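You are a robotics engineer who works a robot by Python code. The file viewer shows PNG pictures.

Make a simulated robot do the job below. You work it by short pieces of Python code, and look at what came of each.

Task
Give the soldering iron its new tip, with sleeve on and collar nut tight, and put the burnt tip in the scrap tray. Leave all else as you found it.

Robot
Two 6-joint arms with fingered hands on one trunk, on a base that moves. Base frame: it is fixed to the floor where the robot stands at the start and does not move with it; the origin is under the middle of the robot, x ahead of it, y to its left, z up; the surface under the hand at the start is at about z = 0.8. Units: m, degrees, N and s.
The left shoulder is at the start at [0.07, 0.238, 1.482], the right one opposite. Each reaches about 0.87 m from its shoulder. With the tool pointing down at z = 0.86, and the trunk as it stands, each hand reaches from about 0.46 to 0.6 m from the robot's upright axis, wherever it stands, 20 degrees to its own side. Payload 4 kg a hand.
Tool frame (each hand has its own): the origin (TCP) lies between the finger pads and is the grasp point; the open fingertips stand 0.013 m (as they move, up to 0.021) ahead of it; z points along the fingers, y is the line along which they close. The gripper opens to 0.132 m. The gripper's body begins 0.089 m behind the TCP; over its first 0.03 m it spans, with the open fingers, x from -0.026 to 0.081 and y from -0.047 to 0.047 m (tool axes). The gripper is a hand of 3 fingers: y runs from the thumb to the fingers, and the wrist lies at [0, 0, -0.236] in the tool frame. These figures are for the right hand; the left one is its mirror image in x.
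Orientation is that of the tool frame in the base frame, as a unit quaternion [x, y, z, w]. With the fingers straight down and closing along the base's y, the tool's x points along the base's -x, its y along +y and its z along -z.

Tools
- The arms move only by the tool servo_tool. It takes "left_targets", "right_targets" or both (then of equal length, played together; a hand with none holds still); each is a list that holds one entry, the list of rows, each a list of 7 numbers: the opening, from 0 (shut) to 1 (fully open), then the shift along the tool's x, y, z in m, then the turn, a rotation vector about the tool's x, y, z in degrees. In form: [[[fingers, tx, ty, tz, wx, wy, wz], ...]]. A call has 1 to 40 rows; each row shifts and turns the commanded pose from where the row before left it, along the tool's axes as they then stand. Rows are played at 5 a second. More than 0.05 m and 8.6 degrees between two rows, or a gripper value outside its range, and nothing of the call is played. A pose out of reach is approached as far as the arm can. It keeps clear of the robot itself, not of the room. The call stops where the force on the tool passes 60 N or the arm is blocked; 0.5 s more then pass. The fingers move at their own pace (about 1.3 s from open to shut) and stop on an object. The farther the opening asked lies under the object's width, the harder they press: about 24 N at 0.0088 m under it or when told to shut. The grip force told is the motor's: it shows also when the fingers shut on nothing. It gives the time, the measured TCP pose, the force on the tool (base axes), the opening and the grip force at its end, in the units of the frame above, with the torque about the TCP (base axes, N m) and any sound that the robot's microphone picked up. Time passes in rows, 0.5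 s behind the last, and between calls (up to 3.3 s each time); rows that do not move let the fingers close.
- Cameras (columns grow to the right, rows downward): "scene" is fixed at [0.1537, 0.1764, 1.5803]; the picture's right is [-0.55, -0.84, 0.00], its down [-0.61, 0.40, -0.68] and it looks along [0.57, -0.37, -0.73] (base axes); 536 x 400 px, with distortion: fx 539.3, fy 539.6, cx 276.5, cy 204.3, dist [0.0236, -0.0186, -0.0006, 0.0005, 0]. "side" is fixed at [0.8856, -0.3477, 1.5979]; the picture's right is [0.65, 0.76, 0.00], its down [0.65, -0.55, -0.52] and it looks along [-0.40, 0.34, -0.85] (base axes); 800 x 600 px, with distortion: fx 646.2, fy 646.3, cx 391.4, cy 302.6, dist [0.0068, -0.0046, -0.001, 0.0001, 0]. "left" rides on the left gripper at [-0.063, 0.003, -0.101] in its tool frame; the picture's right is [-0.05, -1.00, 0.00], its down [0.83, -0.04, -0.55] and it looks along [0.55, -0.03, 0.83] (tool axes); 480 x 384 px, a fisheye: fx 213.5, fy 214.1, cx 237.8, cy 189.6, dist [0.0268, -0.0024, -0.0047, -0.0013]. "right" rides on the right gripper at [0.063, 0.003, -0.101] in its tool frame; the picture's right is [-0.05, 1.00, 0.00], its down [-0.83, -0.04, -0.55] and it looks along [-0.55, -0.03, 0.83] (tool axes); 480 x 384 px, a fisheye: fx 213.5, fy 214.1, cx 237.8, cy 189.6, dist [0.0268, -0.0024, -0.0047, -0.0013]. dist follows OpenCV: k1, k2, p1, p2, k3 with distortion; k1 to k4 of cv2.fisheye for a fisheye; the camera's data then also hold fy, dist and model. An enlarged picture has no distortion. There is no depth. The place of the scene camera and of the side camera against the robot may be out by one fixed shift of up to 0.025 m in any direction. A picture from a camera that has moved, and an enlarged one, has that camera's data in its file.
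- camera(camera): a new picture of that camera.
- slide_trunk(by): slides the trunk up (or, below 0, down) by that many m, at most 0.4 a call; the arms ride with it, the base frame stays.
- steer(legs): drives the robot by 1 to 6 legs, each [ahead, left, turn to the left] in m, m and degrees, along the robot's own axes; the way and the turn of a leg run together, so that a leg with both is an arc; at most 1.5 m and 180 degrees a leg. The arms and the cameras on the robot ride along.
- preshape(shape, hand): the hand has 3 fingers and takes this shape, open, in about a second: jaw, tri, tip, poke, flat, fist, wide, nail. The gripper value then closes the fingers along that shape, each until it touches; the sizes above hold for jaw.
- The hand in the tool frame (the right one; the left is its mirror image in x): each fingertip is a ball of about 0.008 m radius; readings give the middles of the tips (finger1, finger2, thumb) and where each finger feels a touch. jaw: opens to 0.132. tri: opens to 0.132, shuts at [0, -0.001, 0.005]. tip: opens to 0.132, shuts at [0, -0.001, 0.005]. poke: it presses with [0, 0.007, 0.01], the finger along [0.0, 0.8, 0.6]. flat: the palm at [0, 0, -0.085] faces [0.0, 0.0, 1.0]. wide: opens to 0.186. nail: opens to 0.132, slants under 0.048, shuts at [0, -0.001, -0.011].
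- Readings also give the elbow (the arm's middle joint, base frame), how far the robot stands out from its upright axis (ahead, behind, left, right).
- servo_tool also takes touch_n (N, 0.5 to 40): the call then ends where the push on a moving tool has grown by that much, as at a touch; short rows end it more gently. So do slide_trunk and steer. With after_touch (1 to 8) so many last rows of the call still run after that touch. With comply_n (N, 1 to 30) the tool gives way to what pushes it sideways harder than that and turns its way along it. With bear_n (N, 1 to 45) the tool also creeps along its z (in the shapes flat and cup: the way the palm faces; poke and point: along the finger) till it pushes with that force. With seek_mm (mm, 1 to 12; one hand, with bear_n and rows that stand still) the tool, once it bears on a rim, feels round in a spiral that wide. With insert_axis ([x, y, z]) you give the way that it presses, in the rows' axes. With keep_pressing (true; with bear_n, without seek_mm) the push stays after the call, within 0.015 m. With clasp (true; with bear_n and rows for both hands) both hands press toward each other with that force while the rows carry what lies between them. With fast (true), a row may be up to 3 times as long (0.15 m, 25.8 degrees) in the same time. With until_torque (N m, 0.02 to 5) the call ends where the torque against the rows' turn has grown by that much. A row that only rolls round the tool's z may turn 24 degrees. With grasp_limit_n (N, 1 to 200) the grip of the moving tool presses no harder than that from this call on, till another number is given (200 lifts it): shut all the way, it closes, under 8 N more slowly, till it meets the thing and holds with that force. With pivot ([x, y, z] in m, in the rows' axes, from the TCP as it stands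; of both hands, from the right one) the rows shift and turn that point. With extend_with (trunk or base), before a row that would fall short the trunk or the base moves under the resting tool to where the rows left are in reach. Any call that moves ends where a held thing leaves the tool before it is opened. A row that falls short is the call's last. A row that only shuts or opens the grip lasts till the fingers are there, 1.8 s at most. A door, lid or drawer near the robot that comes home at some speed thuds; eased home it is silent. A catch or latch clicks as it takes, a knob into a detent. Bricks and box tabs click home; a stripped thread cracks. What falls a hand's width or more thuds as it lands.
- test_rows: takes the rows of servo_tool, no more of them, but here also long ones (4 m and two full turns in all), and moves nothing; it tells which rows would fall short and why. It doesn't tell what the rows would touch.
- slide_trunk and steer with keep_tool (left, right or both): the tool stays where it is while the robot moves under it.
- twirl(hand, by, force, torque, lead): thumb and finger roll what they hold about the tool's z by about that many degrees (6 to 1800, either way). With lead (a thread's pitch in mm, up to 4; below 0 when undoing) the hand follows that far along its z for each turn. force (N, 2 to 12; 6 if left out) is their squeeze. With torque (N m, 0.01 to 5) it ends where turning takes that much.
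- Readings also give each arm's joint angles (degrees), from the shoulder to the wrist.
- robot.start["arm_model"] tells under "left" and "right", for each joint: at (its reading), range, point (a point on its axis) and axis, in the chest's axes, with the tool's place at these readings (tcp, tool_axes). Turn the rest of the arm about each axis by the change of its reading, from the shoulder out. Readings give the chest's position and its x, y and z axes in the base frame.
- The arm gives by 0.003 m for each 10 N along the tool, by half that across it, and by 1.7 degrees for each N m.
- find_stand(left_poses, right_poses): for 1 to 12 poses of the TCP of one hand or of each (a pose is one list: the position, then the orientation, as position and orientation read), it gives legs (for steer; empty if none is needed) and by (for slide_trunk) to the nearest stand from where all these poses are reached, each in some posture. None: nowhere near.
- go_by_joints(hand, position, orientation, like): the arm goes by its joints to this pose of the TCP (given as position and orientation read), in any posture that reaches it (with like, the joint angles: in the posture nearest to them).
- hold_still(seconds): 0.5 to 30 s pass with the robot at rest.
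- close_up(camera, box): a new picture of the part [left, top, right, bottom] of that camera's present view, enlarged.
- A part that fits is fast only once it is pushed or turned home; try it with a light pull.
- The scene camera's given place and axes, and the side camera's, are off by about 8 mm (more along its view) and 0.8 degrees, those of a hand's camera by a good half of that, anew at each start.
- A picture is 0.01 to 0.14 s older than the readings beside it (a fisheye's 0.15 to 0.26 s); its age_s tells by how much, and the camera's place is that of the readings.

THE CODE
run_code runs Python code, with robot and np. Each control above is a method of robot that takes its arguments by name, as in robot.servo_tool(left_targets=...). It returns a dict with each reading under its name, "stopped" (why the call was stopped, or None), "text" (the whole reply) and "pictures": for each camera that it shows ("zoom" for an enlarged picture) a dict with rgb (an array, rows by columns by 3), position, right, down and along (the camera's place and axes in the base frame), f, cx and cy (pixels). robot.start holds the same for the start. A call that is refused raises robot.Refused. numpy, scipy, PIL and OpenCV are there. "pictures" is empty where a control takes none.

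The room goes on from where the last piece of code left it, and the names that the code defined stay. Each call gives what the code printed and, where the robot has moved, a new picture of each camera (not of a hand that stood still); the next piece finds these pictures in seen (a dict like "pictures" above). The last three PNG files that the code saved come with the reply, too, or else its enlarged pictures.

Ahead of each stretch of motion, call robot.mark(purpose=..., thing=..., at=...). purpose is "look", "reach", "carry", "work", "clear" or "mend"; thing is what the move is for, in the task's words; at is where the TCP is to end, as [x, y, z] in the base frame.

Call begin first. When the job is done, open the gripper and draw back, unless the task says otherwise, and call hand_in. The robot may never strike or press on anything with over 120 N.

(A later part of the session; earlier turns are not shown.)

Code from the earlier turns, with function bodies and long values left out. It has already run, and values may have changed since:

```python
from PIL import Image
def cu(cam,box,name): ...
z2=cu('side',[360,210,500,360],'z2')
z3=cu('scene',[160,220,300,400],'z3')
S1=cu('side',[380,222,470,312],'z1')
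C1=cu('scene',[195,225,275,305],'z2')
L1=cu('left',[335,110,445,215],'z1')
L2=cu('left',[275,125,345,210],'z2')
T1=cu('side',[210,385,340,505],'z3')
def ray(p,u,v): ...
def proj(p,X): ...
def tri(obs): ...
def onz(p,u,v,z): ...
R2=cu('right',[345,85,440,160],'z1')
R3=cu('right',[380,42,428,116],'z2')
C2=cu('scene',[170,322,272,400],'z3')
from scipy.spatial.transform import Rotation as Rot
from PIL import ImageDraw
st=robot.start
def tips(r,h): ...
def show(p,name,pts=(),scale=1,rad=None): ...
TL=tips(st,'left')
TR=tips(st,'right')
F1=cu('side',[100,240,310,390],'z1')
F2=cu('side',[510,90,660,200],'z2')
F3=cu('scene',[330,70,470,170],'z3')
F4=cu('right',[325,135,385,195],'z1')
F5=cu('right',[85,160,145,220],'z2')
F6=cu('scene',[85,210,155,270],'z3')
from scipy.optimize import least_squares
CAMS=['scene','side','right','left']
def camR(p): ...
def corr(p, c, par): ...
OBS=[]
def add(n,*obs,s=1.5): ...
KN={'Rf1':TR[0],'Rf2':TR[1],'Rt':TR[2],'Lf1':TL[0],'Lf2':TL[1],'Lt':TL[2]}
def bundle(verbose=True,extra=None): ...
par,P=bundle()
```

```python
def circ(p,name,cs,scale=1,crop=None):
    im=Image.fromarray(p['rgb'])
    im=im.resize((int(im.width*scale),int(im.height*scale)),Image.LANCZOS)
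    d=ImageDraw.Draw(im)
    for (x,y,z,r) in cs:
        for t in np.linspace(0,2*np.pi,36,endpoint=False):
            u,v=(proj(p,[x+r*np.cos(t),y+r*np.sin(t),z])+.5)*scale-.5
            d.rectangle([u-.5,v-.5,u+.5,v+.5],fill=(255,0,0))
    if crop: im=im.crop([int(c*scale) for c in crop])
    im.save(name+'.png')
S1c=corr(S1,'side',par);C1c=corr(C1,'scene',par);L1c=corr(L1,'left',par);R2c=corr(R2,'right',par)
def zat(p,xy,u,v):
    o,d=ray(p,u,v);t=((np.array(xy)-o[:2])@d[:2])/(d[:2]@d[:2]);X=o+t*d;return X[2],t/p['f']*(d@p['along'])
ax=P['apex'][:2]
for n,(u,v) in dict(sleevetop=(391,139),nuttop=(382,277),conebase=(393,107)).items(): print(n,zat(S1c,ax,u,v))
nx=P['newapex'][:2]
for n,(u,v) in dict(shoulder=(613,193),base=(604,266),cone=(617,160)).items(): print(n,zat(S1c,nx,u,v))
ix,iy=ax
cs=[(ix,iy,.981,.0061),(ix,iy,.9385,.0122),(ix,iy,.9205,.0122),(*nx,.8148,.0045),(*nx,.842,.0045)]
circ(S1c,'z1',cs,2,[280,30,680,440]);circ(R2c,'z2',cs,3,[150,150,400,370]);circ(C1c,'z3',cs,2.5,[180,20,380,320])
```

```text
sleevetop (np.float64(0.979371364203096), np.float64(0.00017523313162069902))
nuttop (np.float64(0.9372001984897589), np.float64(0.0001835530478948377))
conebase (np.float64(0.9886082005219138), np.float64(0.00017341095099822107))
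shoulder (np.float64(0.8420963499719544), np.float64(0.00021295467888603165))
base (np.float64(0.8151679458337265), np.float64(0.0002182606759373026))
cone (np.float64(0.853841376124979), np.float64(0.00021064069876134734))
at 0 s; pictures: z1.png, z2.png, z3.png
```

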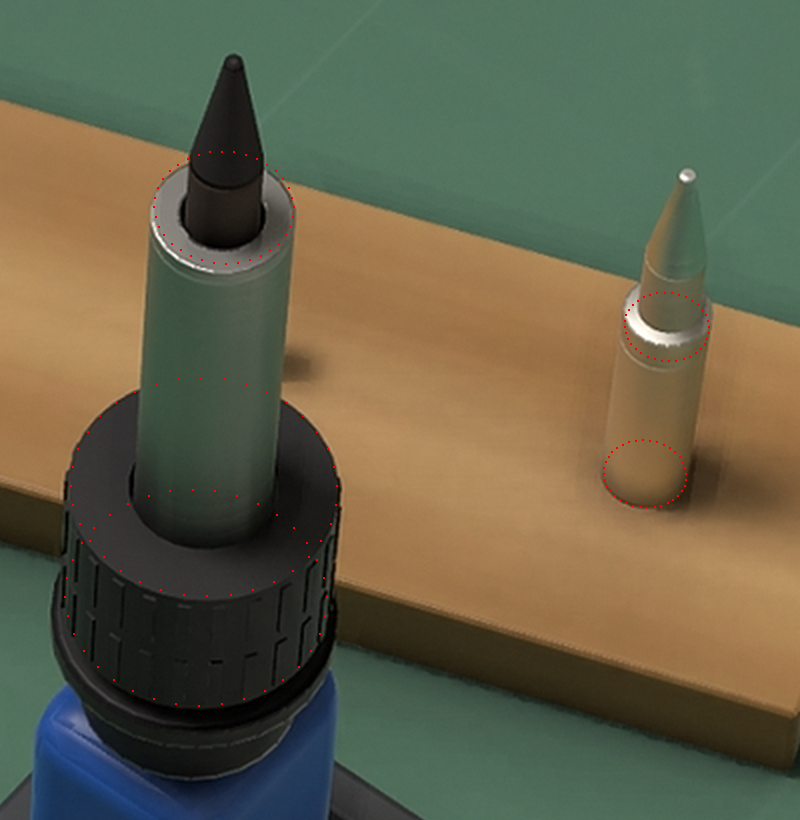

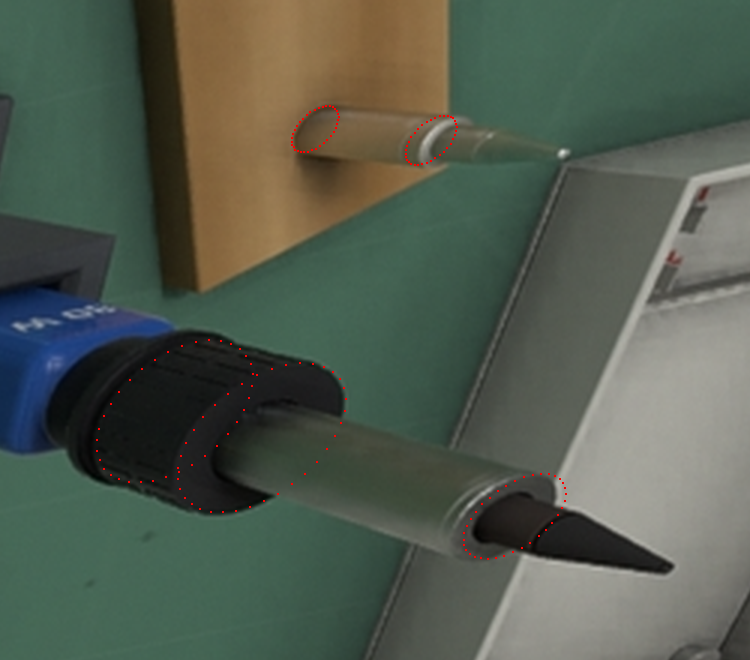

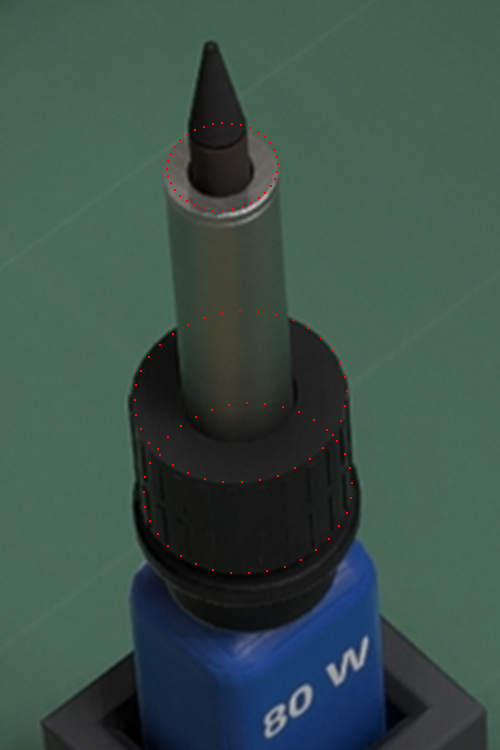

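```python
T1c=corr(T1,'side',par)
cn=[onz(T1c,u,v,.822) for u,v in[(425,45),(645,222),(338,560),(115,358)]]
print(np.array(cn),np.mean(cn,0))
tray=np.mean(cn,0)
qd=[0,1,0,0]
poses={'nut':[ix,iy,.935],'above':[ix,iy,1.04],'peg3':[*P['peg3'][:2],.83],'peg2':[*P['peg2'][:2],.85],'new':[*nx,.838],'tray':[tray[0],tray[1],.84]}
for h in('left','right'):
    for sub in (list(poses),['nut','above','peg3','peg2','new'],['nut','above','peg3','peg2'],['nut','above','tray']):
        r=robot.find_stand(**{h+'_poses':[list(map(float,poses[k]))+qd for k in sub]})
        print(h,sub,r['text'])
def rowto(r,h,pos,quat=None,op=1.0):
    R=Rot.from_quat(r[h+'_orientation'])
    t=R.inv().apply(np.array(pos)-r[h+'_position'])
    w=np.zeros(3) if quat is None else np.degrees((R.inv()*Rot.from_quat(quat)).as_rotvec())
    return [op,*map(float,t),*map(float,w)]
for h in('left','right'):
    for k,v in poses.items():
        print(h,k,robot.test_rows(**{h+'_targets':[[rowto(st,h,v,qd,.3)]]})['text'])
```

```text
[[ 0.542  -0.2454  0.822 ]
 [ 0.6161 -0.2308  0.822 ]
 [ 0.6362 -0.3359  0.822 ]
 [ 0.5611 -0.35    0.822 ]] [ 0.5888 -0.2905  0.822 ]
left ['nut', 'above', 'peg3', 'peg2', 'new', 'tray'] legs: [[0.075, -0.375, 0.0], [0.0, 0.0, -15.0]]
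by: -0.1
left ['nut', 'above', 'peg3', 'peg2', 'new'] legs: [[0.075, 0.0, 0.0], [0.0, 0.0, -30.0]]
by: 0.0
left ['nut', 'above', 'peg3', 'peg2'] legs: [[0.075, -0.15, 0.0], [0.0, 0.0, -15.0]]
by: 0.0
left ['nut', 'above', 'tray'] legs: [[0.075, -0.375, 0.0], [0.0, 0.0, -15.0]]
by: -0.1
right ['nut', 'above', 'peg3', 'peg2', 'new', 'tray'] legs: [[0.075, 0.075, 0.0], [0.0, 0.0, 30.0]]
by: -0.1
right ['nut', 'above', 'peg3', 'peg2', 'new'] legs: [[0.0, 0.075, 0.0], [0.0, 0.0, 30.0]]
by: -0.1
right ['nut', 'above', 'peg3', 'peg2'] legs: [[0.075, 0.075, 0.0], [0.0, 0.0, 30.0]]
by: 0.0
right ['nut', 'above', 'tray'] legs: [[0.075, 0.075, 0.0], [0.0, 0.0, 30.0]]
by: -0.1
left nut left hand would fall short: row 1 (row 1: the arm would meet the robot's body; short by 0.148 m and 0.0 degrees; no clear posture reaches the last pose from here; it does with the base 0.0 m ahead and -0.2 to the left; with extend_with the robot looks for a place from which the rows are in reach)
left fingertips at the last pose, as now bent (base frame): [[0.574, 0.046, 0.93], [0.55, 0.046, 0.93], [0.562, -0.103, 0.931]]
left above left hand would fall short: row 1 (row 1: the arm would meet the robot's body; short by 0.145 m and 0.0 degrees; no clear posture reaches the last pose from here; it does with the base 0.0 m ahead and -0.2 to the left; with extend_with the robot looks for a place from which the rows are in reach)
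left fingertips at the last pose, as now bent (base frame): [[0.574, 0.046, 1.035], [0.55, 0.046, 1.035], [0.562, -0.103, 1.036]]
left peg3 left hand would fall short: row 1 (row 1: the arm would meet the robot's body; short by 0.202 m and 0.0 degrees; no clear posture reaches the last pose from here; it does with the base 0.0 m ahead and -0.2 to the left; with extend_with the robot looks for a place from which the rows are in reach)
left fingertips at the last pose, as now bent (base frame): [[0.465, 0.1, 0.825], [0.441, 0.1, 0.825], [0.453, -0.049, 0.826]]
left peg2 left hand would fall short: row 1 (row 1: the arm would meet the robot's body; short by 0.15 m and 0.0 degrees; no clear posture reaches the last pose from here; it does with the base 0.0 m ahead and -0.2 to the left; with extend_with the robot looks for a place from which the rows are in reach)
left fingertips at the last pose, as now bent (base frame): [[0.504, 0.123, 0.845], [0.48, 0.123, 0.845], [0.492, -0.026, 0.846]]
left new left hand would fall short: row 1 (row 1: the arm would meet the robot's body; short by 0.084 m and 0.0 degrees; another posture of the arm reaches the last pose; with extend_with the robot looks for a place from which the rows are in reach)
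left fingertips at the last pose, as now bent (base frame): [[0.542, 0.145, 0.833], [0.518, 0.145, 0.833], [0.53, -0.004, 0.834]]
left tray left hand would fall short: row 1 (row 1: the arm would meet the robot's body; short by 0.409 m and 0.0 degrees; no clear posture reaches the last pose from here; it does with the base 0.0 m ahead and -0.45 to the left and the trunk moved by -0.15; with extend_with the robot looks for a place from which the rows are in reach)
left fingertips at the last pose, as now bent (base frame): [[0.599, -0.216, 0.835], [0.575, -0.216, 0.835], [0.587, -0.365, 0.836]]
right nut right hand would fall short: row 1 (row 1: the arm would meet the robot's body; short by 0.133 m and 0.0 degrees; no clear posture reaches the last pose from here; it does with the base 0.0 m ahead and 0.1 to the left; with extend_with the robot looks for a place from which the rows are in reach)
right fingertips at the last pose, as now bent (base frame): [[0.55, 0.046, 0.931], [0.574, 0.046, 0.931], [0.562, -0.103, 0.932]]
right above right hand would fall short: row 1 (row 1: the arm would meet the robot's body; short by 0.122 m and 0.0 degrees; no clear posture reaches the last pose from here; it does with the base -0.071 m ahead and 0.071 to the left and the trunk moved by -0.15; it does with the tool turned by [30.0, 0.0, 0.0] degrees about the base axes; with extend_with the robot looks for a place from which the rows are in reach)
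right fingertips at the last pose, as now bent (base frame): [[0.55, 0.046, 1.036], [0.574, 0.046, 1.036], [0.562, -0.103, 1.037]]
right peg3 right hand would fall short: row 1 (row 1: the arm would meet the robot's body; short by 0.267 m and 0.0 degrees; no clear posture reaches the last pose from here; it does with the base 0.0 m ahead and 0.2 to the left; with extend_with the robot looks for a place from which the rows are in reach)
right fingertips at the last pose, as now bent (base frame): [[0.44, 0.1, 0.826], [0.464, 0.1, 0.826], [0.452, -0.049, 0.827]]
right peg2 right hand would fall short: row 1 (row 1: the arm would meet the robot's body; short by 0.266 m and 0.0 degrees; no clear posture reaches the last pose from here; it does with the base -0.141 m ahead and 0.141 to the left and the trunk moved by -0.3; with extend_with the robot looks for a place from which the rows are in reach)
right fingertips at the last pose, as now bent (base frame): [[0.479, 0.122, 0.846], [0.503, 0.122, 0.846], [0.491, -0.027, 0.847]]
right new right hand would fall short: row 1 (row 1: the arm would meet the robot's body; short by 0.275 m and 0.0 degrees; no clear posture reaches the last pose from here; it does with the base 0.0 m ahead and 0.3 to the left and the trunk moved by -0.15; with extend_with the robot looks for a place from which the rows are in reach)
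right fingertips at the last pose, as now bent (base frame): [[0.518, 0.145, 0.834], [0.542, 0.145, 0.834], [0.53, -0.004, 0.835]]
right tray right hand would fall short: row 1 (row 1: the arm is stretched; short by 0.03 m and 0.0 degrees; the last pose is in reach with the trunk moved by -0.15 m; with extend_with the robot looks for a place from which the rows are in reach)
right fingertips at the last pose, as now bent (base frame): [[0.575, -0.216, 0.836], [0.599, -0.216, 0.836], [0.587, -0.365, 0.837]]
at 0 s; pictures: scene, side
```

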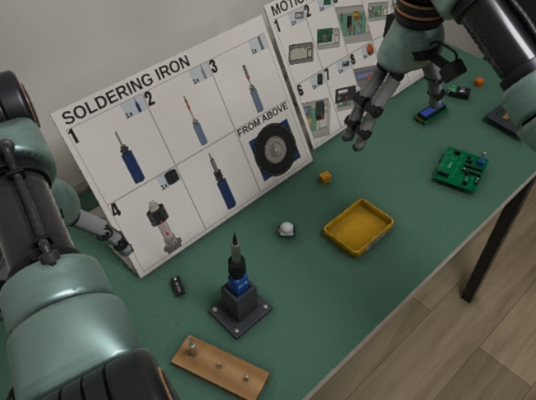

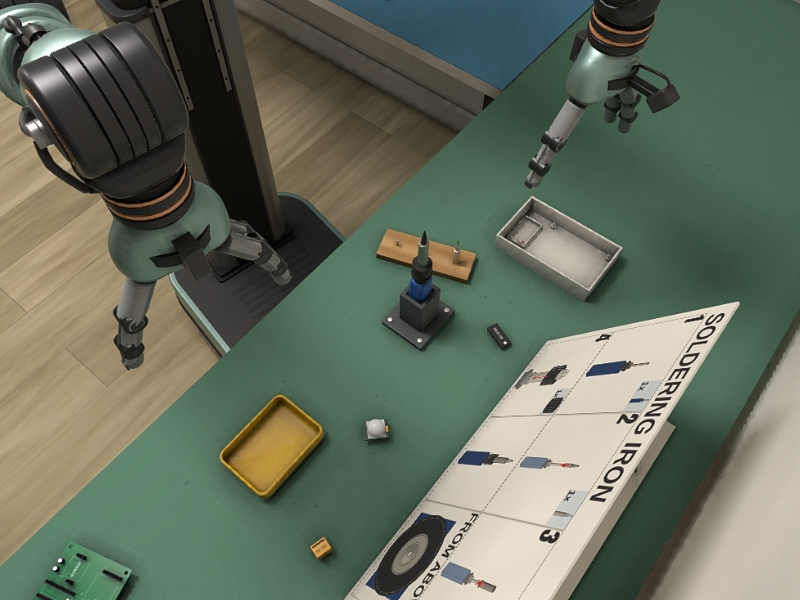

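```python
import cv2
def und(p,u,v):
    K=np.array([[p['f'],0,p['cx']],[0,p.get('fy',p['f']),p['cy']],[0,0,1]])
    if p.get('model')=='fisheye': n=cv2.fisheye.undistortPoints(np.array([[[u,v]]],float),K,np.array(p['dist']))[0,0]
    elif p.get('model')=='radial': n=cv2.undistortPoints(np.array([[[u,v]]],float),K,np.array(p['dist']))[0,0]
    else: return u,v
    return n[0]*p['f']+p['cx'],n[1]*p['f']+p['cy']
sp={c:corr(st['pictures'][c],c,par) for c in CAMS}
def o(c,u,v): return (sp[c],*und(sp[c],u,v))
print('table edge',[onz(*o('side',u,v),.804) for u,v in[(0,570),(230,350),(500,95),(592,5)]])
print('blue floor',[onz(*o('side',u,v),0) for u,v in[(300,30),(458,130)]])
print('sheet top left',tri([o('side',739,302),o('scene',51,112)]),'bottom left',tri([o('side',548,340),o('scene',141,278)]))
print('blue top edge by left cam', [onz(*o('left',u,v),z) for z in (.3,.45,.6) for u,v in[(146,233),(200,322)]])
print('blue top edge by side cam', [onz(*o('side',u,v),z) for z in (.3,.45,.6) for u,v in[(500,90),(345,0)]])
AM=st['arm_model']['right']
def fk(q):
    R=Rot.identity();t=np.zeros(3)
    for a,p0,d in zip(AM['axis'],AM['point'],np.array(q)-AM['at']):
        if not any(a):continue
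        Ri=Rot.from_rotvec(np.array(a)/np.linalg.norm(a)*np.radians(d));p0=np.array(p0)
        t=t+R.apply(p0-Ri.apply(p0));R=R*Ri
    return R.apply(AM['tcp'])+t,R*Rot.from_matrix(np.array(AM['tool_axes']).T)
def ik(pos,Rt,base,dz=0):
    Rb=Rot.from_euler('z',base[2],degrees=True)
    pc=Rb.inv().apply(np.array(pos)-[base[0],base[1],0])-[0.002,0.001,1.4814+dz];Rc=Rb.inv()*Rt
    def f(x):
        p,R=fk([x[0],x[1],0,*x[2:]]);return np.r_[(p-pc)*10,(R*Rc.inv()).as_rotvec()]
    s=least_squares(f,[29,7,86,7,-115,-90]);return np.round(s.x,0),round(np.sqrt(2*s.cost)*100,1)
Rd=Rot.from_quat(qd)
poses['above']=[ix,iy,1.055];poses['tray']=[.58,-.28,.845];poses['peg2hi']=[.5,.03,1.0]
for base in[(-.012,.09,20),(-.02,.09,25),(0,.08,25),(0.03,.12,18)]:
    print(base)
    for k,v in poses.items(): print('  ',k,*ik(v,Rd,base))
```

```text
table edge [array([ 0.5074, -0.6102,  0.804 ]), array([ 0.4368, -0.2581,  0.804 ]), array([0.3142, 0.3829, 0.804 ]), array([0.2476, 0.7052, 0.804 ])]
blue floor [array([-1.0305,  0.7992,  0.    ]), array([-0.2415,  0.8982,  0.    ])]
sheet top left (array([0.8544, 0.1059, 1.0692]), [0.1, 0.1]) bottom left (array([0.706 , 0.0813, 0.8102]), [0.7, 0.7])
blue top edge by left cam [array([-0.2329,  0.691 ,  0.3   ]), array([-1.5689,  0.477 ,  0.3   ]), array([-0.0714,  0.5999,  0.45  ]), array([-1.1665,  0.4245,  0.45  ]), array([0.09  , 0.5088, 0.6   ]), array([-0.7642,  0.372 ,  0.6   ])]
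blue top edge by side cam [array([-0.0689,  0.8682,  0.3   ]), array([-0.6994,  0.7854,  0.3   ]), array([0.0424, 0.7265, 0.45  ]), array([-0.5147,  0.6533,  0.45  ]), array([0.1536, 0.5848, 0.6   ]), array([-0.3301,  0.5212,  0.6   ])]
(-0.012, 0.09, 20)
   nut [ 16.  10.  76.   9. -92. -72.] 0.0
   above [  19.   13.   94.   13. -113.  -69.] 0.0
   peg3 [  3.  -2.  74.  -2. -77. -69.] 0.0
   peg2 [ 10.  -3.  69.  -3. -80. -69.] 0.0
   new [ 21.  -3.  51.  -3. -73. -68.] 0.0
   tray [ 22.  32.  35.  33. -64. -99.] 0.0
   peg2hi [   9.   -1.   98.   -1. -107.  -70.] 0.0
(-0.02, 0.09, 25)
   nut [ 12.  17.  79.  16. -92. -68.] 0.0
   above [  15.   22.   96.   23. -111.  -62.] 0.0
   peg3 [  1.   3.  77.   3. -78. -66.] 0.0
   peg2 [  8.   2.  72.   2. -80. -66.] 0.0
   new [ 18.   2.  56.   2. -75. -66.] 0.0
   tray [ 16.  37.  37.  40. -63. -97.] 0.0
   peg2hi [   7.    7.  100.    8. -107.  -64.] 0.0
(0, 0.08, 25)
   nut [ 10.  15.  83.  15. -93. -67.] 0.0
   above [  13.   20.  101.   21. -113.  -61.] 0.0
   peg3 [ -2.   1.  80.   1. -78. -65.] 0.0
   peg2 [  5.   0.  76.   0. -81. -65.] 0.0
   new [ 15.  -0.  61.  -0. -76. -65.] 0.0
   tray [  8.  37.  48.  41. -65. -92.] 0.0
   peg2hi [   4.    4.  104.    4. -108.  -64.] 0.0
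(0.03, 0.12, 18)
   nut [  9.  11.  86.  11. -95. -73.] 0.0
   above [  12.   14.  103.   16. -115.  -69.] 0.0
   peg3 [ -5.  -2.  83.  -2. -78. -72.] 0.0
   peg2 [  2.  -3.  79.  -3. -81. -71.] 0.0
   new [ 12.  -4.  65.  -4. -77. -70.] 0.0
   tray [ 12.  34.  46.  37. -66. -97.] 0.0
   peg2hi [   2.   -1.  106.   -1. -109.  -72.] 0.0
at 0 s; pictures: none, as the robot has not moved
```

```python
robot.mark(purpose='reach',thing='collar nut',at=[float(ix),float(iy),0.935])
r=robot.steer(legs=[[0.005,0.083,23]])
print(r['text'])
r=robot.preshape(shape='tip',hand='right')
print(r['text'])
```

```text
clock: 2.1
left_position: [0.4711, 0.4824, 1.0237]
left_orientation: [-0.197, 0.98, 0.0, -0.001]
left_wrist_force: [0.2, 1.4, 0.6]
left_wrist_torque: [-0.06, 0.01, -0.01]
left_width: 0.132
left_finger_force: 0.1
left_shape: jaw
left_fingertips: [[-0.0127, 0.074, 0.0044], [0.0117, 0.0736, 0.0057], [-0.0003, -0.0748, 0.0044]]
left_joint angles: [35.7, -6.4, 0.0, 63.6, -5.3, -99.4, 92.9]
left_elbow: [0.1712, 0.3773, 1.2413]
right_position: [0.6077, 0.0329, 1.0908]
right_orientation: [-0.197, 0.98, -0.001, 0.0]
right_wrist_force: [0.7, 1.0, 0.4]
right_wrist_torque: [-0.03, -0.02, 0.01]
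right_width: 0.1318
right_finger_force: 0.3
right_shape: jaw
right_fingertips: [[0.0118, 0.0739, 0.0051], [-0.0117, 0.0737, 0.0048], [0.0, -0.0747, 0.0039]]
right_joint angles: [29.2, 7.4, 0.0, 86.5, 7.2, -115.5, -90.5]
right_elbow: [0.3292, -0.0766, 1.2175]
trunk travel left (down, up): [-0.927, 0.013]
robot x, y, heading: [-0.0134, 0.0795, 22.7]
stands out: [0.687, 0.269, 0.299, 0.37]
chest position: [-0.0069, 0.085, 1.4813]
chest axes: [[0.9227, 0.3856, -0.0032], [-0.3856, 0.9227, -0.0006], [0.0027, 0.0018, 1.0]]
clock: 3.0
left_position: [0.4706, 0.482, 1.0247]
left_orientation: [-0.197, 0.98, 0.0, -0.001]
left_wrist_force: [-0.2, -0.5, -0.4]
left_wrist_torque: [-0.02, 0.01, -0.01]
left_width: 0.132
left_finger_force: 0.1
left_shape: jaw
left_fingertips: [[-0.0127, 0.074, 0.0044], [0.0117, 0.0736, 0.0057], [-0.0003, -0.0748, 0.0044]]
left_joint angles: [35.7, -6.4, 0.0, 63.6, -5.3, -99.4, 92.9]
left_elbow: [0.1712, 0.3773, 1.2413]
right_position: [0.6083, 0.0311, 1.0905]
right_orientation: [-0.197, 0.98, 0.0, -0.001]
right_wrist_force: [-0.1, -0.1, 0.7]
right_wrist_torque: [0.02, 0.02, 0.0]
right_width: 0.1318
right_finger_force: 0.0
right_shape: tip
right_fingertips: [[0.0118, 0.0739, 0.0051], [-0.0117, 0.0737, 0.0048], [0.0, -0.0747, 0.0039]]
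right_joint angles: [29.2, 7.4, 0.0, 86.5, 7.2, -115.6, -90.5]
right_elbow: [0.3292, -0.0766, 1.2175]
trunk travel left (down, up): [-0.927, 0.013]
robot x, y, heading: [-0.0134, 0.0796, 22.7]
stands out: [0.687, 0.269, 0.298, 0.371]
chest position: [-0.0076, 0.0826, 1.4807]
chest axes: [[0.9227, 0.3854, -0.0031], [-0.3854, 0.9227, 0.0005], [0.0031, 0.0008, 1.0]]
at 3 s; pictures: scene, right, left, side
```

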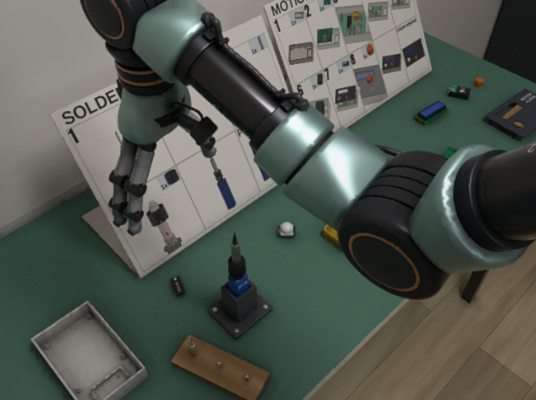

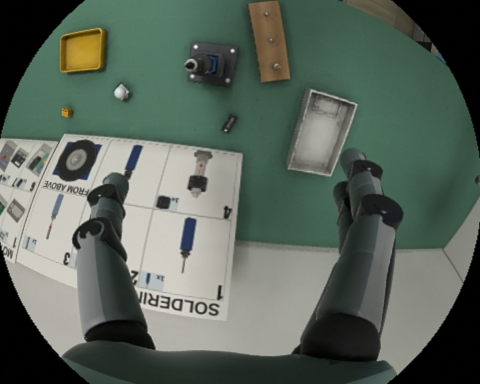

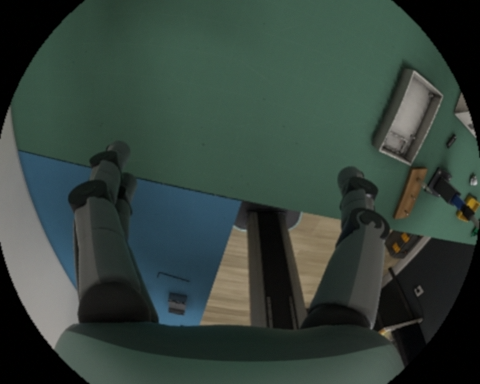

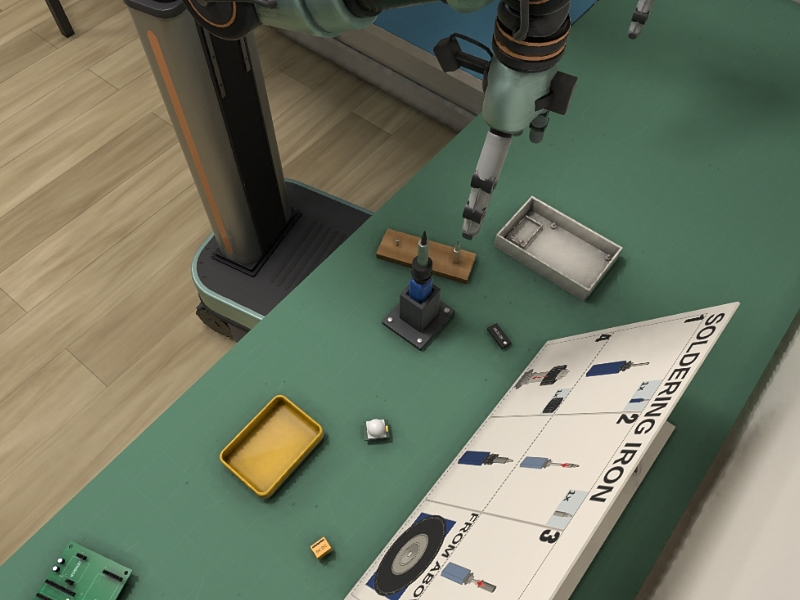

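```python
R4=cu('right',[178,32,246,96],'z1')
R5=cu('right',[236,0,304,86],'z2')
for nm,p in(('z1',R4),('z2',R5)):
    show(corr(p,'right',par),nm,P.values(),2)
    print({a:(b if a!='rgb' else b.shape) for a,b in p.items()})
S2=cu('side',[380,222,470,312],'z3')
```

```text
{'position': array([0.5489, 0.0101, 1.1915]), 'right': array([-0.3379,  0.9412, -0.    ]), 'down': array([0.782 , 0.2808, 0.5566]), 'along': array([ 0.5238,  0.1881, -0.8308]), 'f': 1058.9, 'cx': 400.4, 'cy': 972.4, 'age_s': 0.191, 'rgb': (480, 480, 3)}
{'position': array([0.5489, 0.0101, 1.1915]), 'right': array([-0.3379,  0.9412, -0.    ]), 'down': array([0.782 , 0.2808, 0.5566]), 'along': array([ 0.5238,  0.1881, -0.8308]), 'f': 663.7, 'cx': 98.9, 'cy': 826.2, 'age_s': 0.191, 'rgb': (480, 480, 3)}
at 3 s; pictures: z1.png, z2.png, z3.png
```

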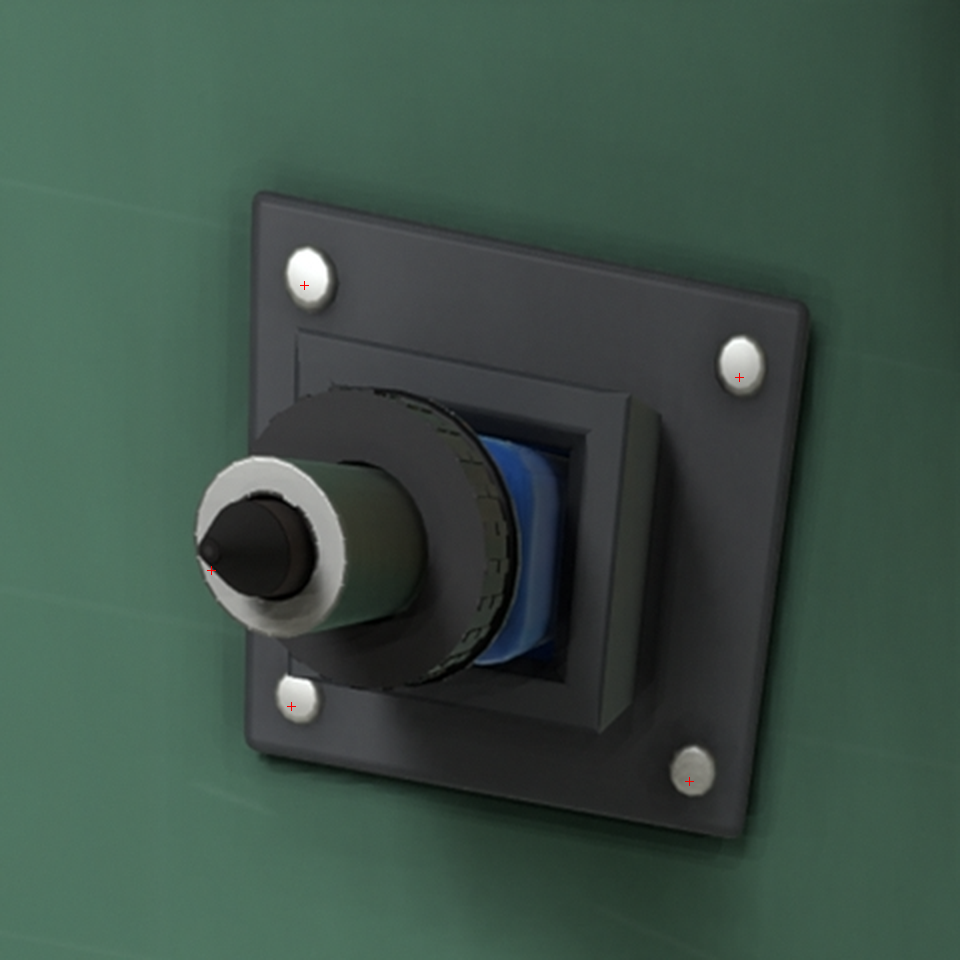

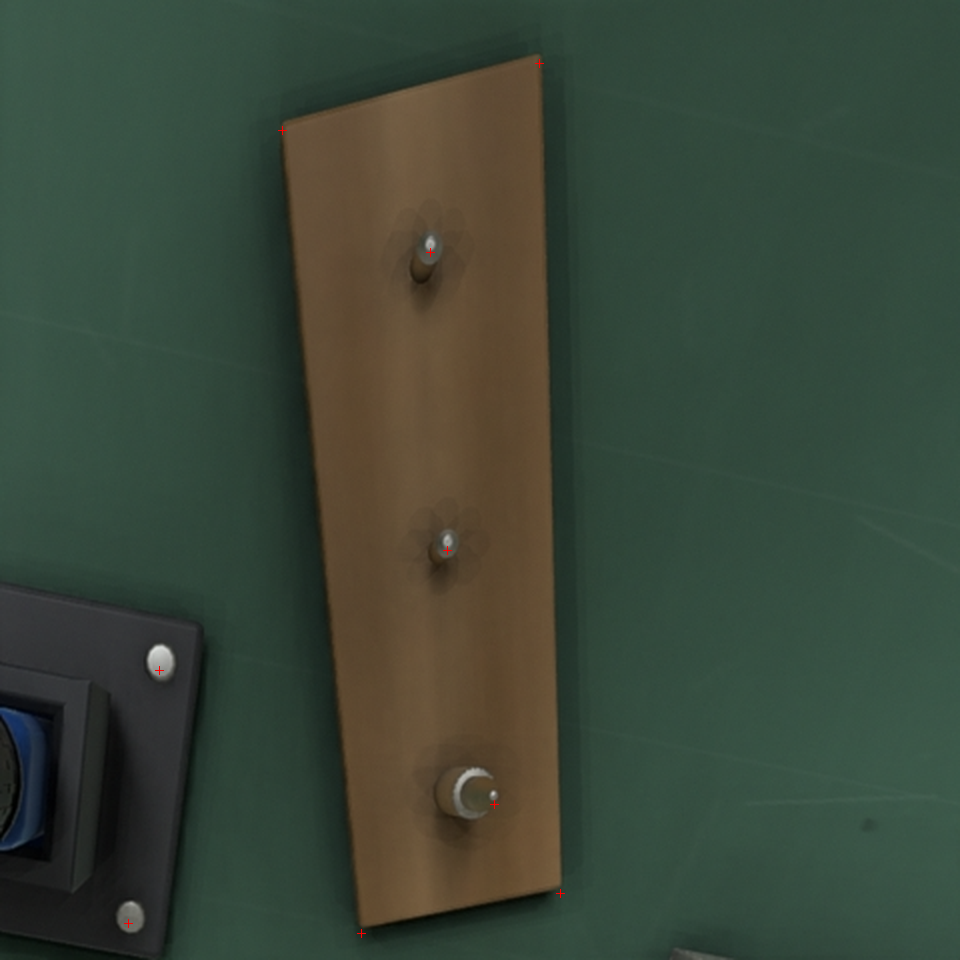

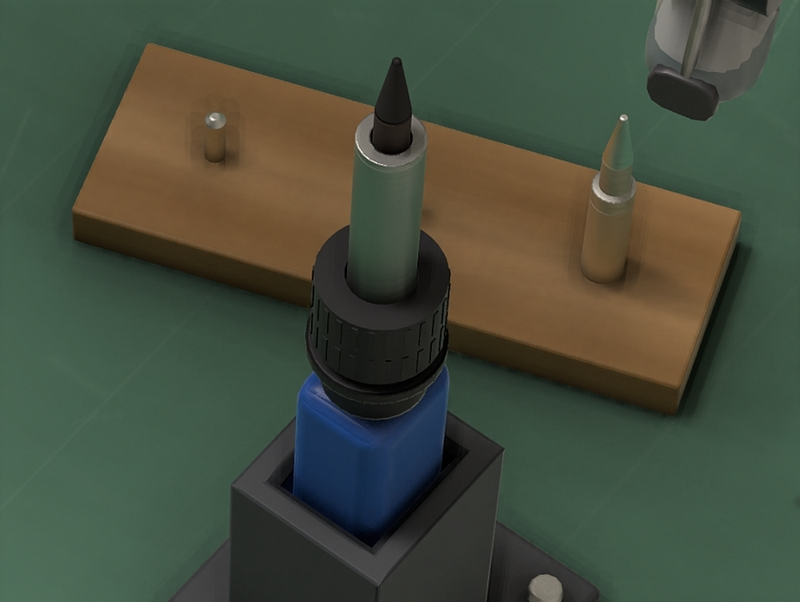

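```python
h2=lambda u,v:((u+.5)/2-.5,(v+.5)/2-.5)
for n,uv in dict(apex=(210,551),sA=(308,277),sD=(741,364),sC=(693,771),sB=(297,698)).items(): add(n,('right',R4,*h2(*uv)),s=2)
for n,uv in dict(peg3=(430,247),peg2=(448,543),newapex=(493,795),b1=(541,54),b2=(283,123),b3=(361,928),b4=(561,887)).items(): add(n,('right',R5,*h2(*uv)),s=1.5)
par,P=bundle()
ix,iy=P['apex'][:2]
cur=r
def pose(r): return np.array(r['right_position']),Rot.from_quat(r['right_orientation'])
CMD={'p':pose(r)[0],'R':pose(r)[1],'op':1.0}
def brief(r):
    keys=['right_position','right_orientation','right_wrist_force','right_wrist_torque','right_width','right_finger_force','right_fingertips','right_joint angles']
    print('stopped:',r['stopped'])
    for l in r['text'].split('\n'):
        if l.startswith('left_') or l.startswith(('trunk travel','robot x','stands out','chest','right_elbow','right_shape')): continue
        print('  ',l)
def rows_for(pts,R1=None,ops=None):
    # pts: list of base positions, one per row
    p,R=CMD['p'].copy(),CMD['R'];n=len(pts);rows=[]
    w=np.zeros(3) if R1 is None else (R.inv()*R1).as_rotvec()/n
    if ops is None: ops=CMD['op']
    if np.isscalar(ops): ops=[ops]*n
    for q,op in zip(pts,ops):
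        t=R.inv().apply(np.array(q)-p);rows.append([float(op),*map(float,t),*map(float,np.degrees(w))]);p=np.array(q,float);R=R*Rot.from_rotvec(w)
    return rows,p,R,ops[-1]
def go(pts,R1=None,ops=None,test=False,**kw):
    global cur
    rows,p,R,op=rows_for(pts,R1,ops)
    if test: print(robot.test_rows(right_targets=[rows])['text']);return
    cur=robot.servo_tool(right_targets=[rows],**kw)
    CMD.update(p=p,R=R,op=op);brief(cur);return cur
def line(a,b,n,ease=True):
    s=np.arange(1,n+1)/n
    if ease: s=0.5*s+0.5*(3*s**2-2*s**3)
    return [np.array(a)+(np.array(b)-np.array(a))*k for k in s]
def bez(ctrl,n):
    from math import comb
    c=np.array(ctrl,float);m=len(c)-1;s=np.arange(1,n+1)/n
    return [sum(comb(m,i)*k**i*(1-k)**(m-i)*c[i] for i in range(m+1)) for k in s]
path=bez([CMD['p'],[ix,iy,1.08],[ix,iy,1.05],[ix,iy,0.99]],8)
go(path,Rd,np.linspace(.9,.36,8),test=True)
robot.mark(purpose='reach',thing='collar nut',at=[float(ix),float(iy),0.935])
go(path,Rd,np.linspace(.9,.36,8))
```

```text
cost 16.70038931713511 n 106 shift [-0.0011  0.0023 -0.0134]
scene [-1.7842 15.5456 11.9488] [-0.3235  0.2577 -0.4554]
side [1.0679 5.8178 5.4364] [-0.1147 -0.223  -0.327 ]
right [ 3.6162 -1.4887  0.0594] [-0.084   0.1066 -0.6606]
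left [ 1.2343  4.0174 -6.9095] [-0.0919 -0.177   0.1589]
apex [ 0.5638 -0.0284  1.0024] [0.6638 0.6526 0.9407]
b1 [0.4211 0.0335 0.8146] [0.8977 0.7371 1.3635]
b2 [ 0.446  -0.0087  0.8145] [0.8714 0.7302 1.352 ]
b3 [0.5654 0.0616 0.8145] [0.9179 0.7916 1.3395]
b4 [0.5404 0.104  0.8145] [0.9122 0.8096 1.3527]
mcu [0.6718 0.0335 0.8109] [1.0226 0.8772 1.3627]
newapex [0.5319 0.0704 0.8687] [0.7863 0.7055 1.1993]
peg2 [0.4933 0.0475 0.8286] [0.8323 0.7243 1.3132]
peg3 [0.4547 0.0248 0.8286] [0.8145 0.6954 1.3147]
sA [ 0.5444 -0.0638  0.813 ] [0.921  0.79   1.2494]
sB [ 0.5953 -0.054   0.813 ] [0.955  0.8131 1.2449]
sC [0.5835 0.0065 0.813 ] [0.945  0.7968 1.2532]
sD [ 0.5328 -0.0033  0.8129] [0.8848 0.7389 1.2436]
right hand would fall short: row 1 (row 1: joint 5 at its end (1 is at the shoulder); short by 0.013 m and 1.0 degrees; another posture of the arm reaches the last pose; with extend_with the robot looks for a place from which the rows are in reach)
right fingertips at the last pose, as now bent (base frame): [[0.551, 0.046, 0.986], [0.575, 0.046, 0.986], [0.563, -0.103, 0.987]]
stopped: None
   clock: 4.3
   right_position: [0.6018, 0.0206, 1.0878]
   right_orientation: [-0.184, 0.983, 0.004, 0.002]
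   right_wrist_force: [-0.8, -0.2, -0.1]
   right_wrist_torque: [-0.01, 0.04, 0.0]
   right_width: 0.1171
   right_finger_force: 0.0
   right_fingertips: [[0.0119, 0.0652, 0.0058], [-0.0131, 0.0648, 0.0056], [0.0, -0.0653, 0.0051]]
   right_joint angles: [27.1, 9.0, 0.0, 89.1, 9.3, -115.6, -88.5]
   right hand out of reach, approached as far as the arm can: row 1 (row 1: joint 5 at its end (1 is at the shoulder); short by 0.013 m and 1.0 degrees)
   right joints allow a turn about the tool's z of: [260.0, -80.0]
at 4 s; pictures: scene, right, side
```

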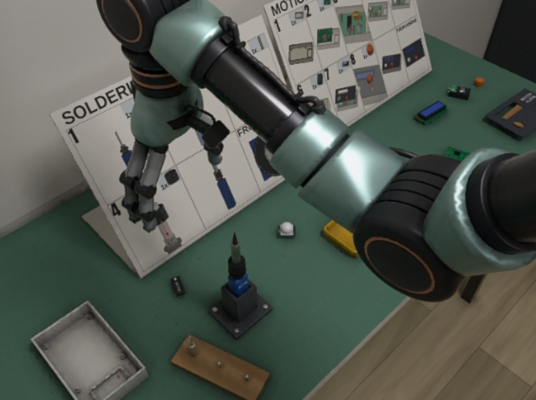

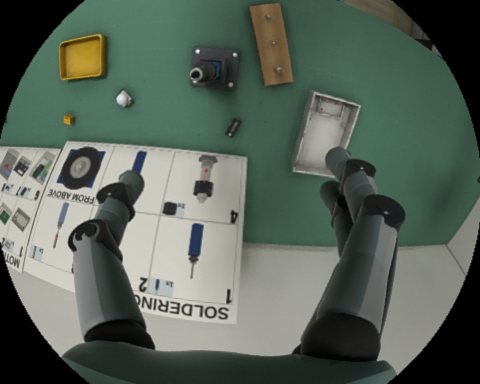

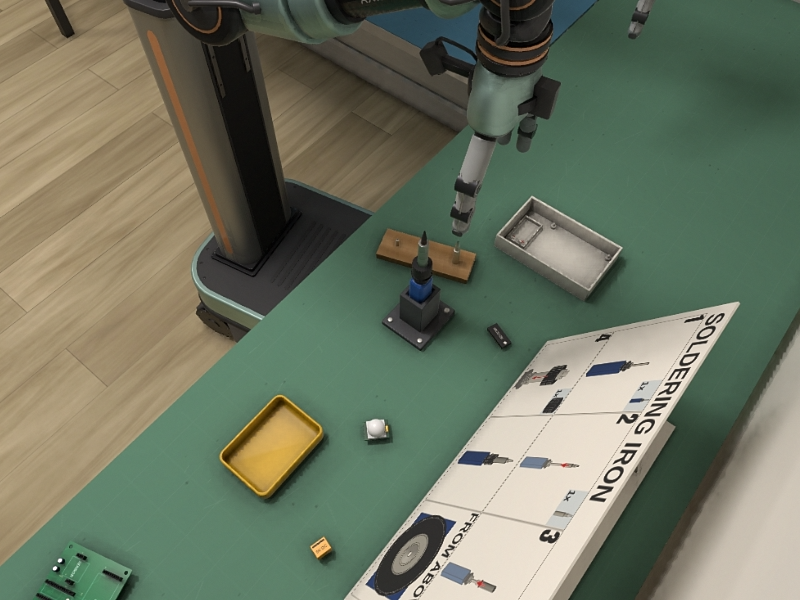

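```python
def sync():
    CMD['p'],CMD['R']=pose(cur)
def ok(pts,R1=None,ops=None):
    rows,_,_,_=rows_for(pts,R1,ops);t=robot.test_rows(right_targets=[rows])['text']
    good='fall short' not in t
    if not good: print(t)
    return good
sync()
path=bez([CMD['p'],[.60,.015,1.04],[ix,iy,1.05],[ix,iy,0.99]],7)
print(np.array(path))
ops=np.linspace(.8,.36,7)
if ok(path,Rd,ops): go(path,Rd,ops)
```

```text
[[ 0.5991  0.0161  1.0705]
 [ 0.5935  0.0084  1.058 ]
 [ 0.5861 -0.001   1.0481]
 [ 0.5782 -0.0108  1.0386]
 [ 0.5711 -0.0196  1.0273]
 [ 0.5658 -0.0259  1.0118]
 [ 0.5638 -0.0284  0.99  ]]
stopped: None
   clock: 6.4
   right_position: [0.5619, -0.0261, 0.9905]
   right_orientation: [0.001, 1.0, -0.002, 0.003]
   right_wrist_force: [-0.2, -0.7, 0.4]
   right_wrist_torque: [-0.02, 0.01, -0.01]
   right_width: 0.0447
   right_finger_force: 0.0
   right_fingertips: [[0.0118, 0.0283, 0.0051], [-0.0118, 0.0291, 0.0039], [0.0002, -0.0307, 0.0039]]
   right_joint angles: [13.0, 13.5, 0.0, 90.1, 13.0, -102.8, -67.5]
   right joints allow a turn about the tool's z of: [240.0, -100.0]
at 6 s; pictures: scene, right, side
```

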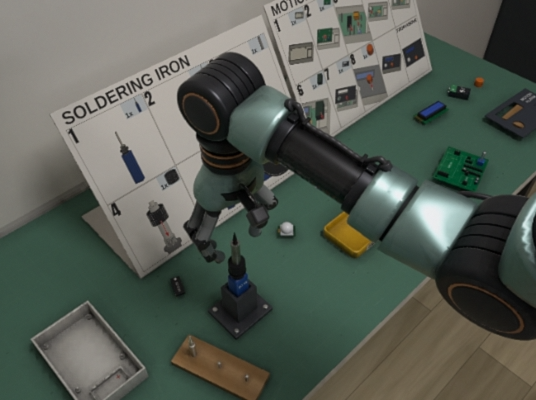

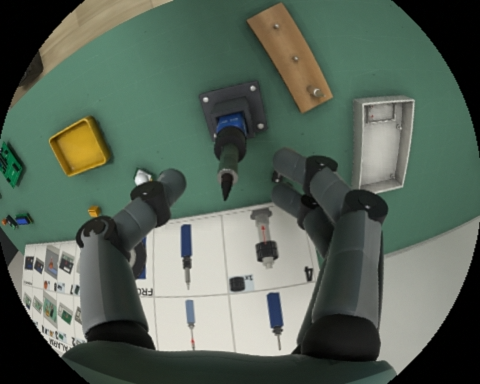

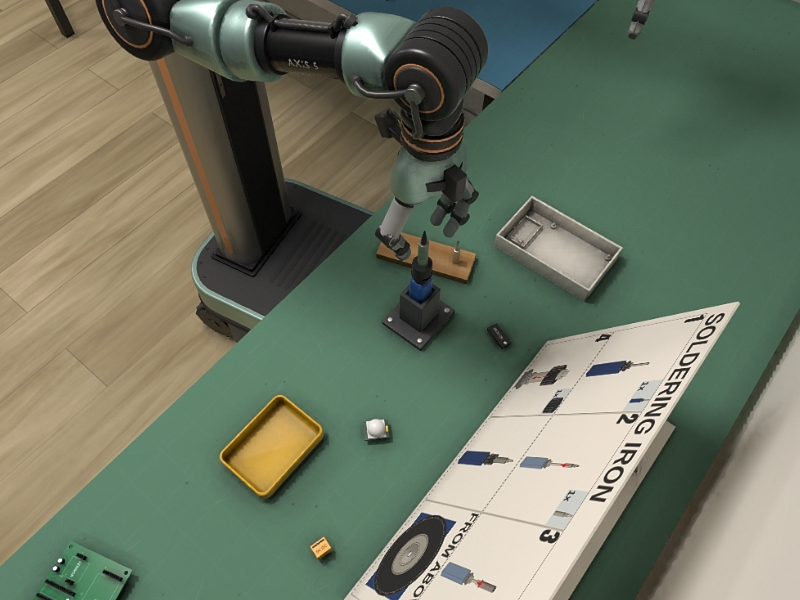

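```python
r6=cur
R6=cu('right',[170,78,300,208],'z1')
R7=cu('right',[235,0,350,115],'z2')
for nm,p in(('z1',R6),('z2',R7)):
    show(corr(p,'right',par),nm,P.values(),2)
    print({a:(b if a!='rgb' else b.shape) for a,b in p.items()})
S3=cu('side',[365,190,495,290],'z3');show(corr(S3,'side',par),'z3',tips(cur,'right'),1,rad=.008)
```

```text
{'position': array([ 0.4978, -0.0235,  1.0906]), 'right': array([ 0.0508,  0.9987, -0.0058]), 'down': array([ 0.8284, -0.0389,  0.5588]), 'along': array([ 0.5578, -0.0331, -0.8293]), 'f': 697.7, 'cx': 250.8, 'cy': 414.8, 'age_s': 0.209, 'rgb': (480, 480, 3)}
{'position': array([ 0.4978, -0.0235,  1.0906]), 'right': array([ 0.0508,  0.9987, -0.0058]), 'down': array([ 0.8284, -0.0389,  0.5588]), 'along': array([ 0.5578, -0.0331, -0.8293]), 'f': 474.8, 'cx': 50.6, 'cy': 651.8, 'age_s': 0.209, 'rgb': (480, 480, 3)}
at 6 s; pictures: z1.png, z2.png, z3.png
```

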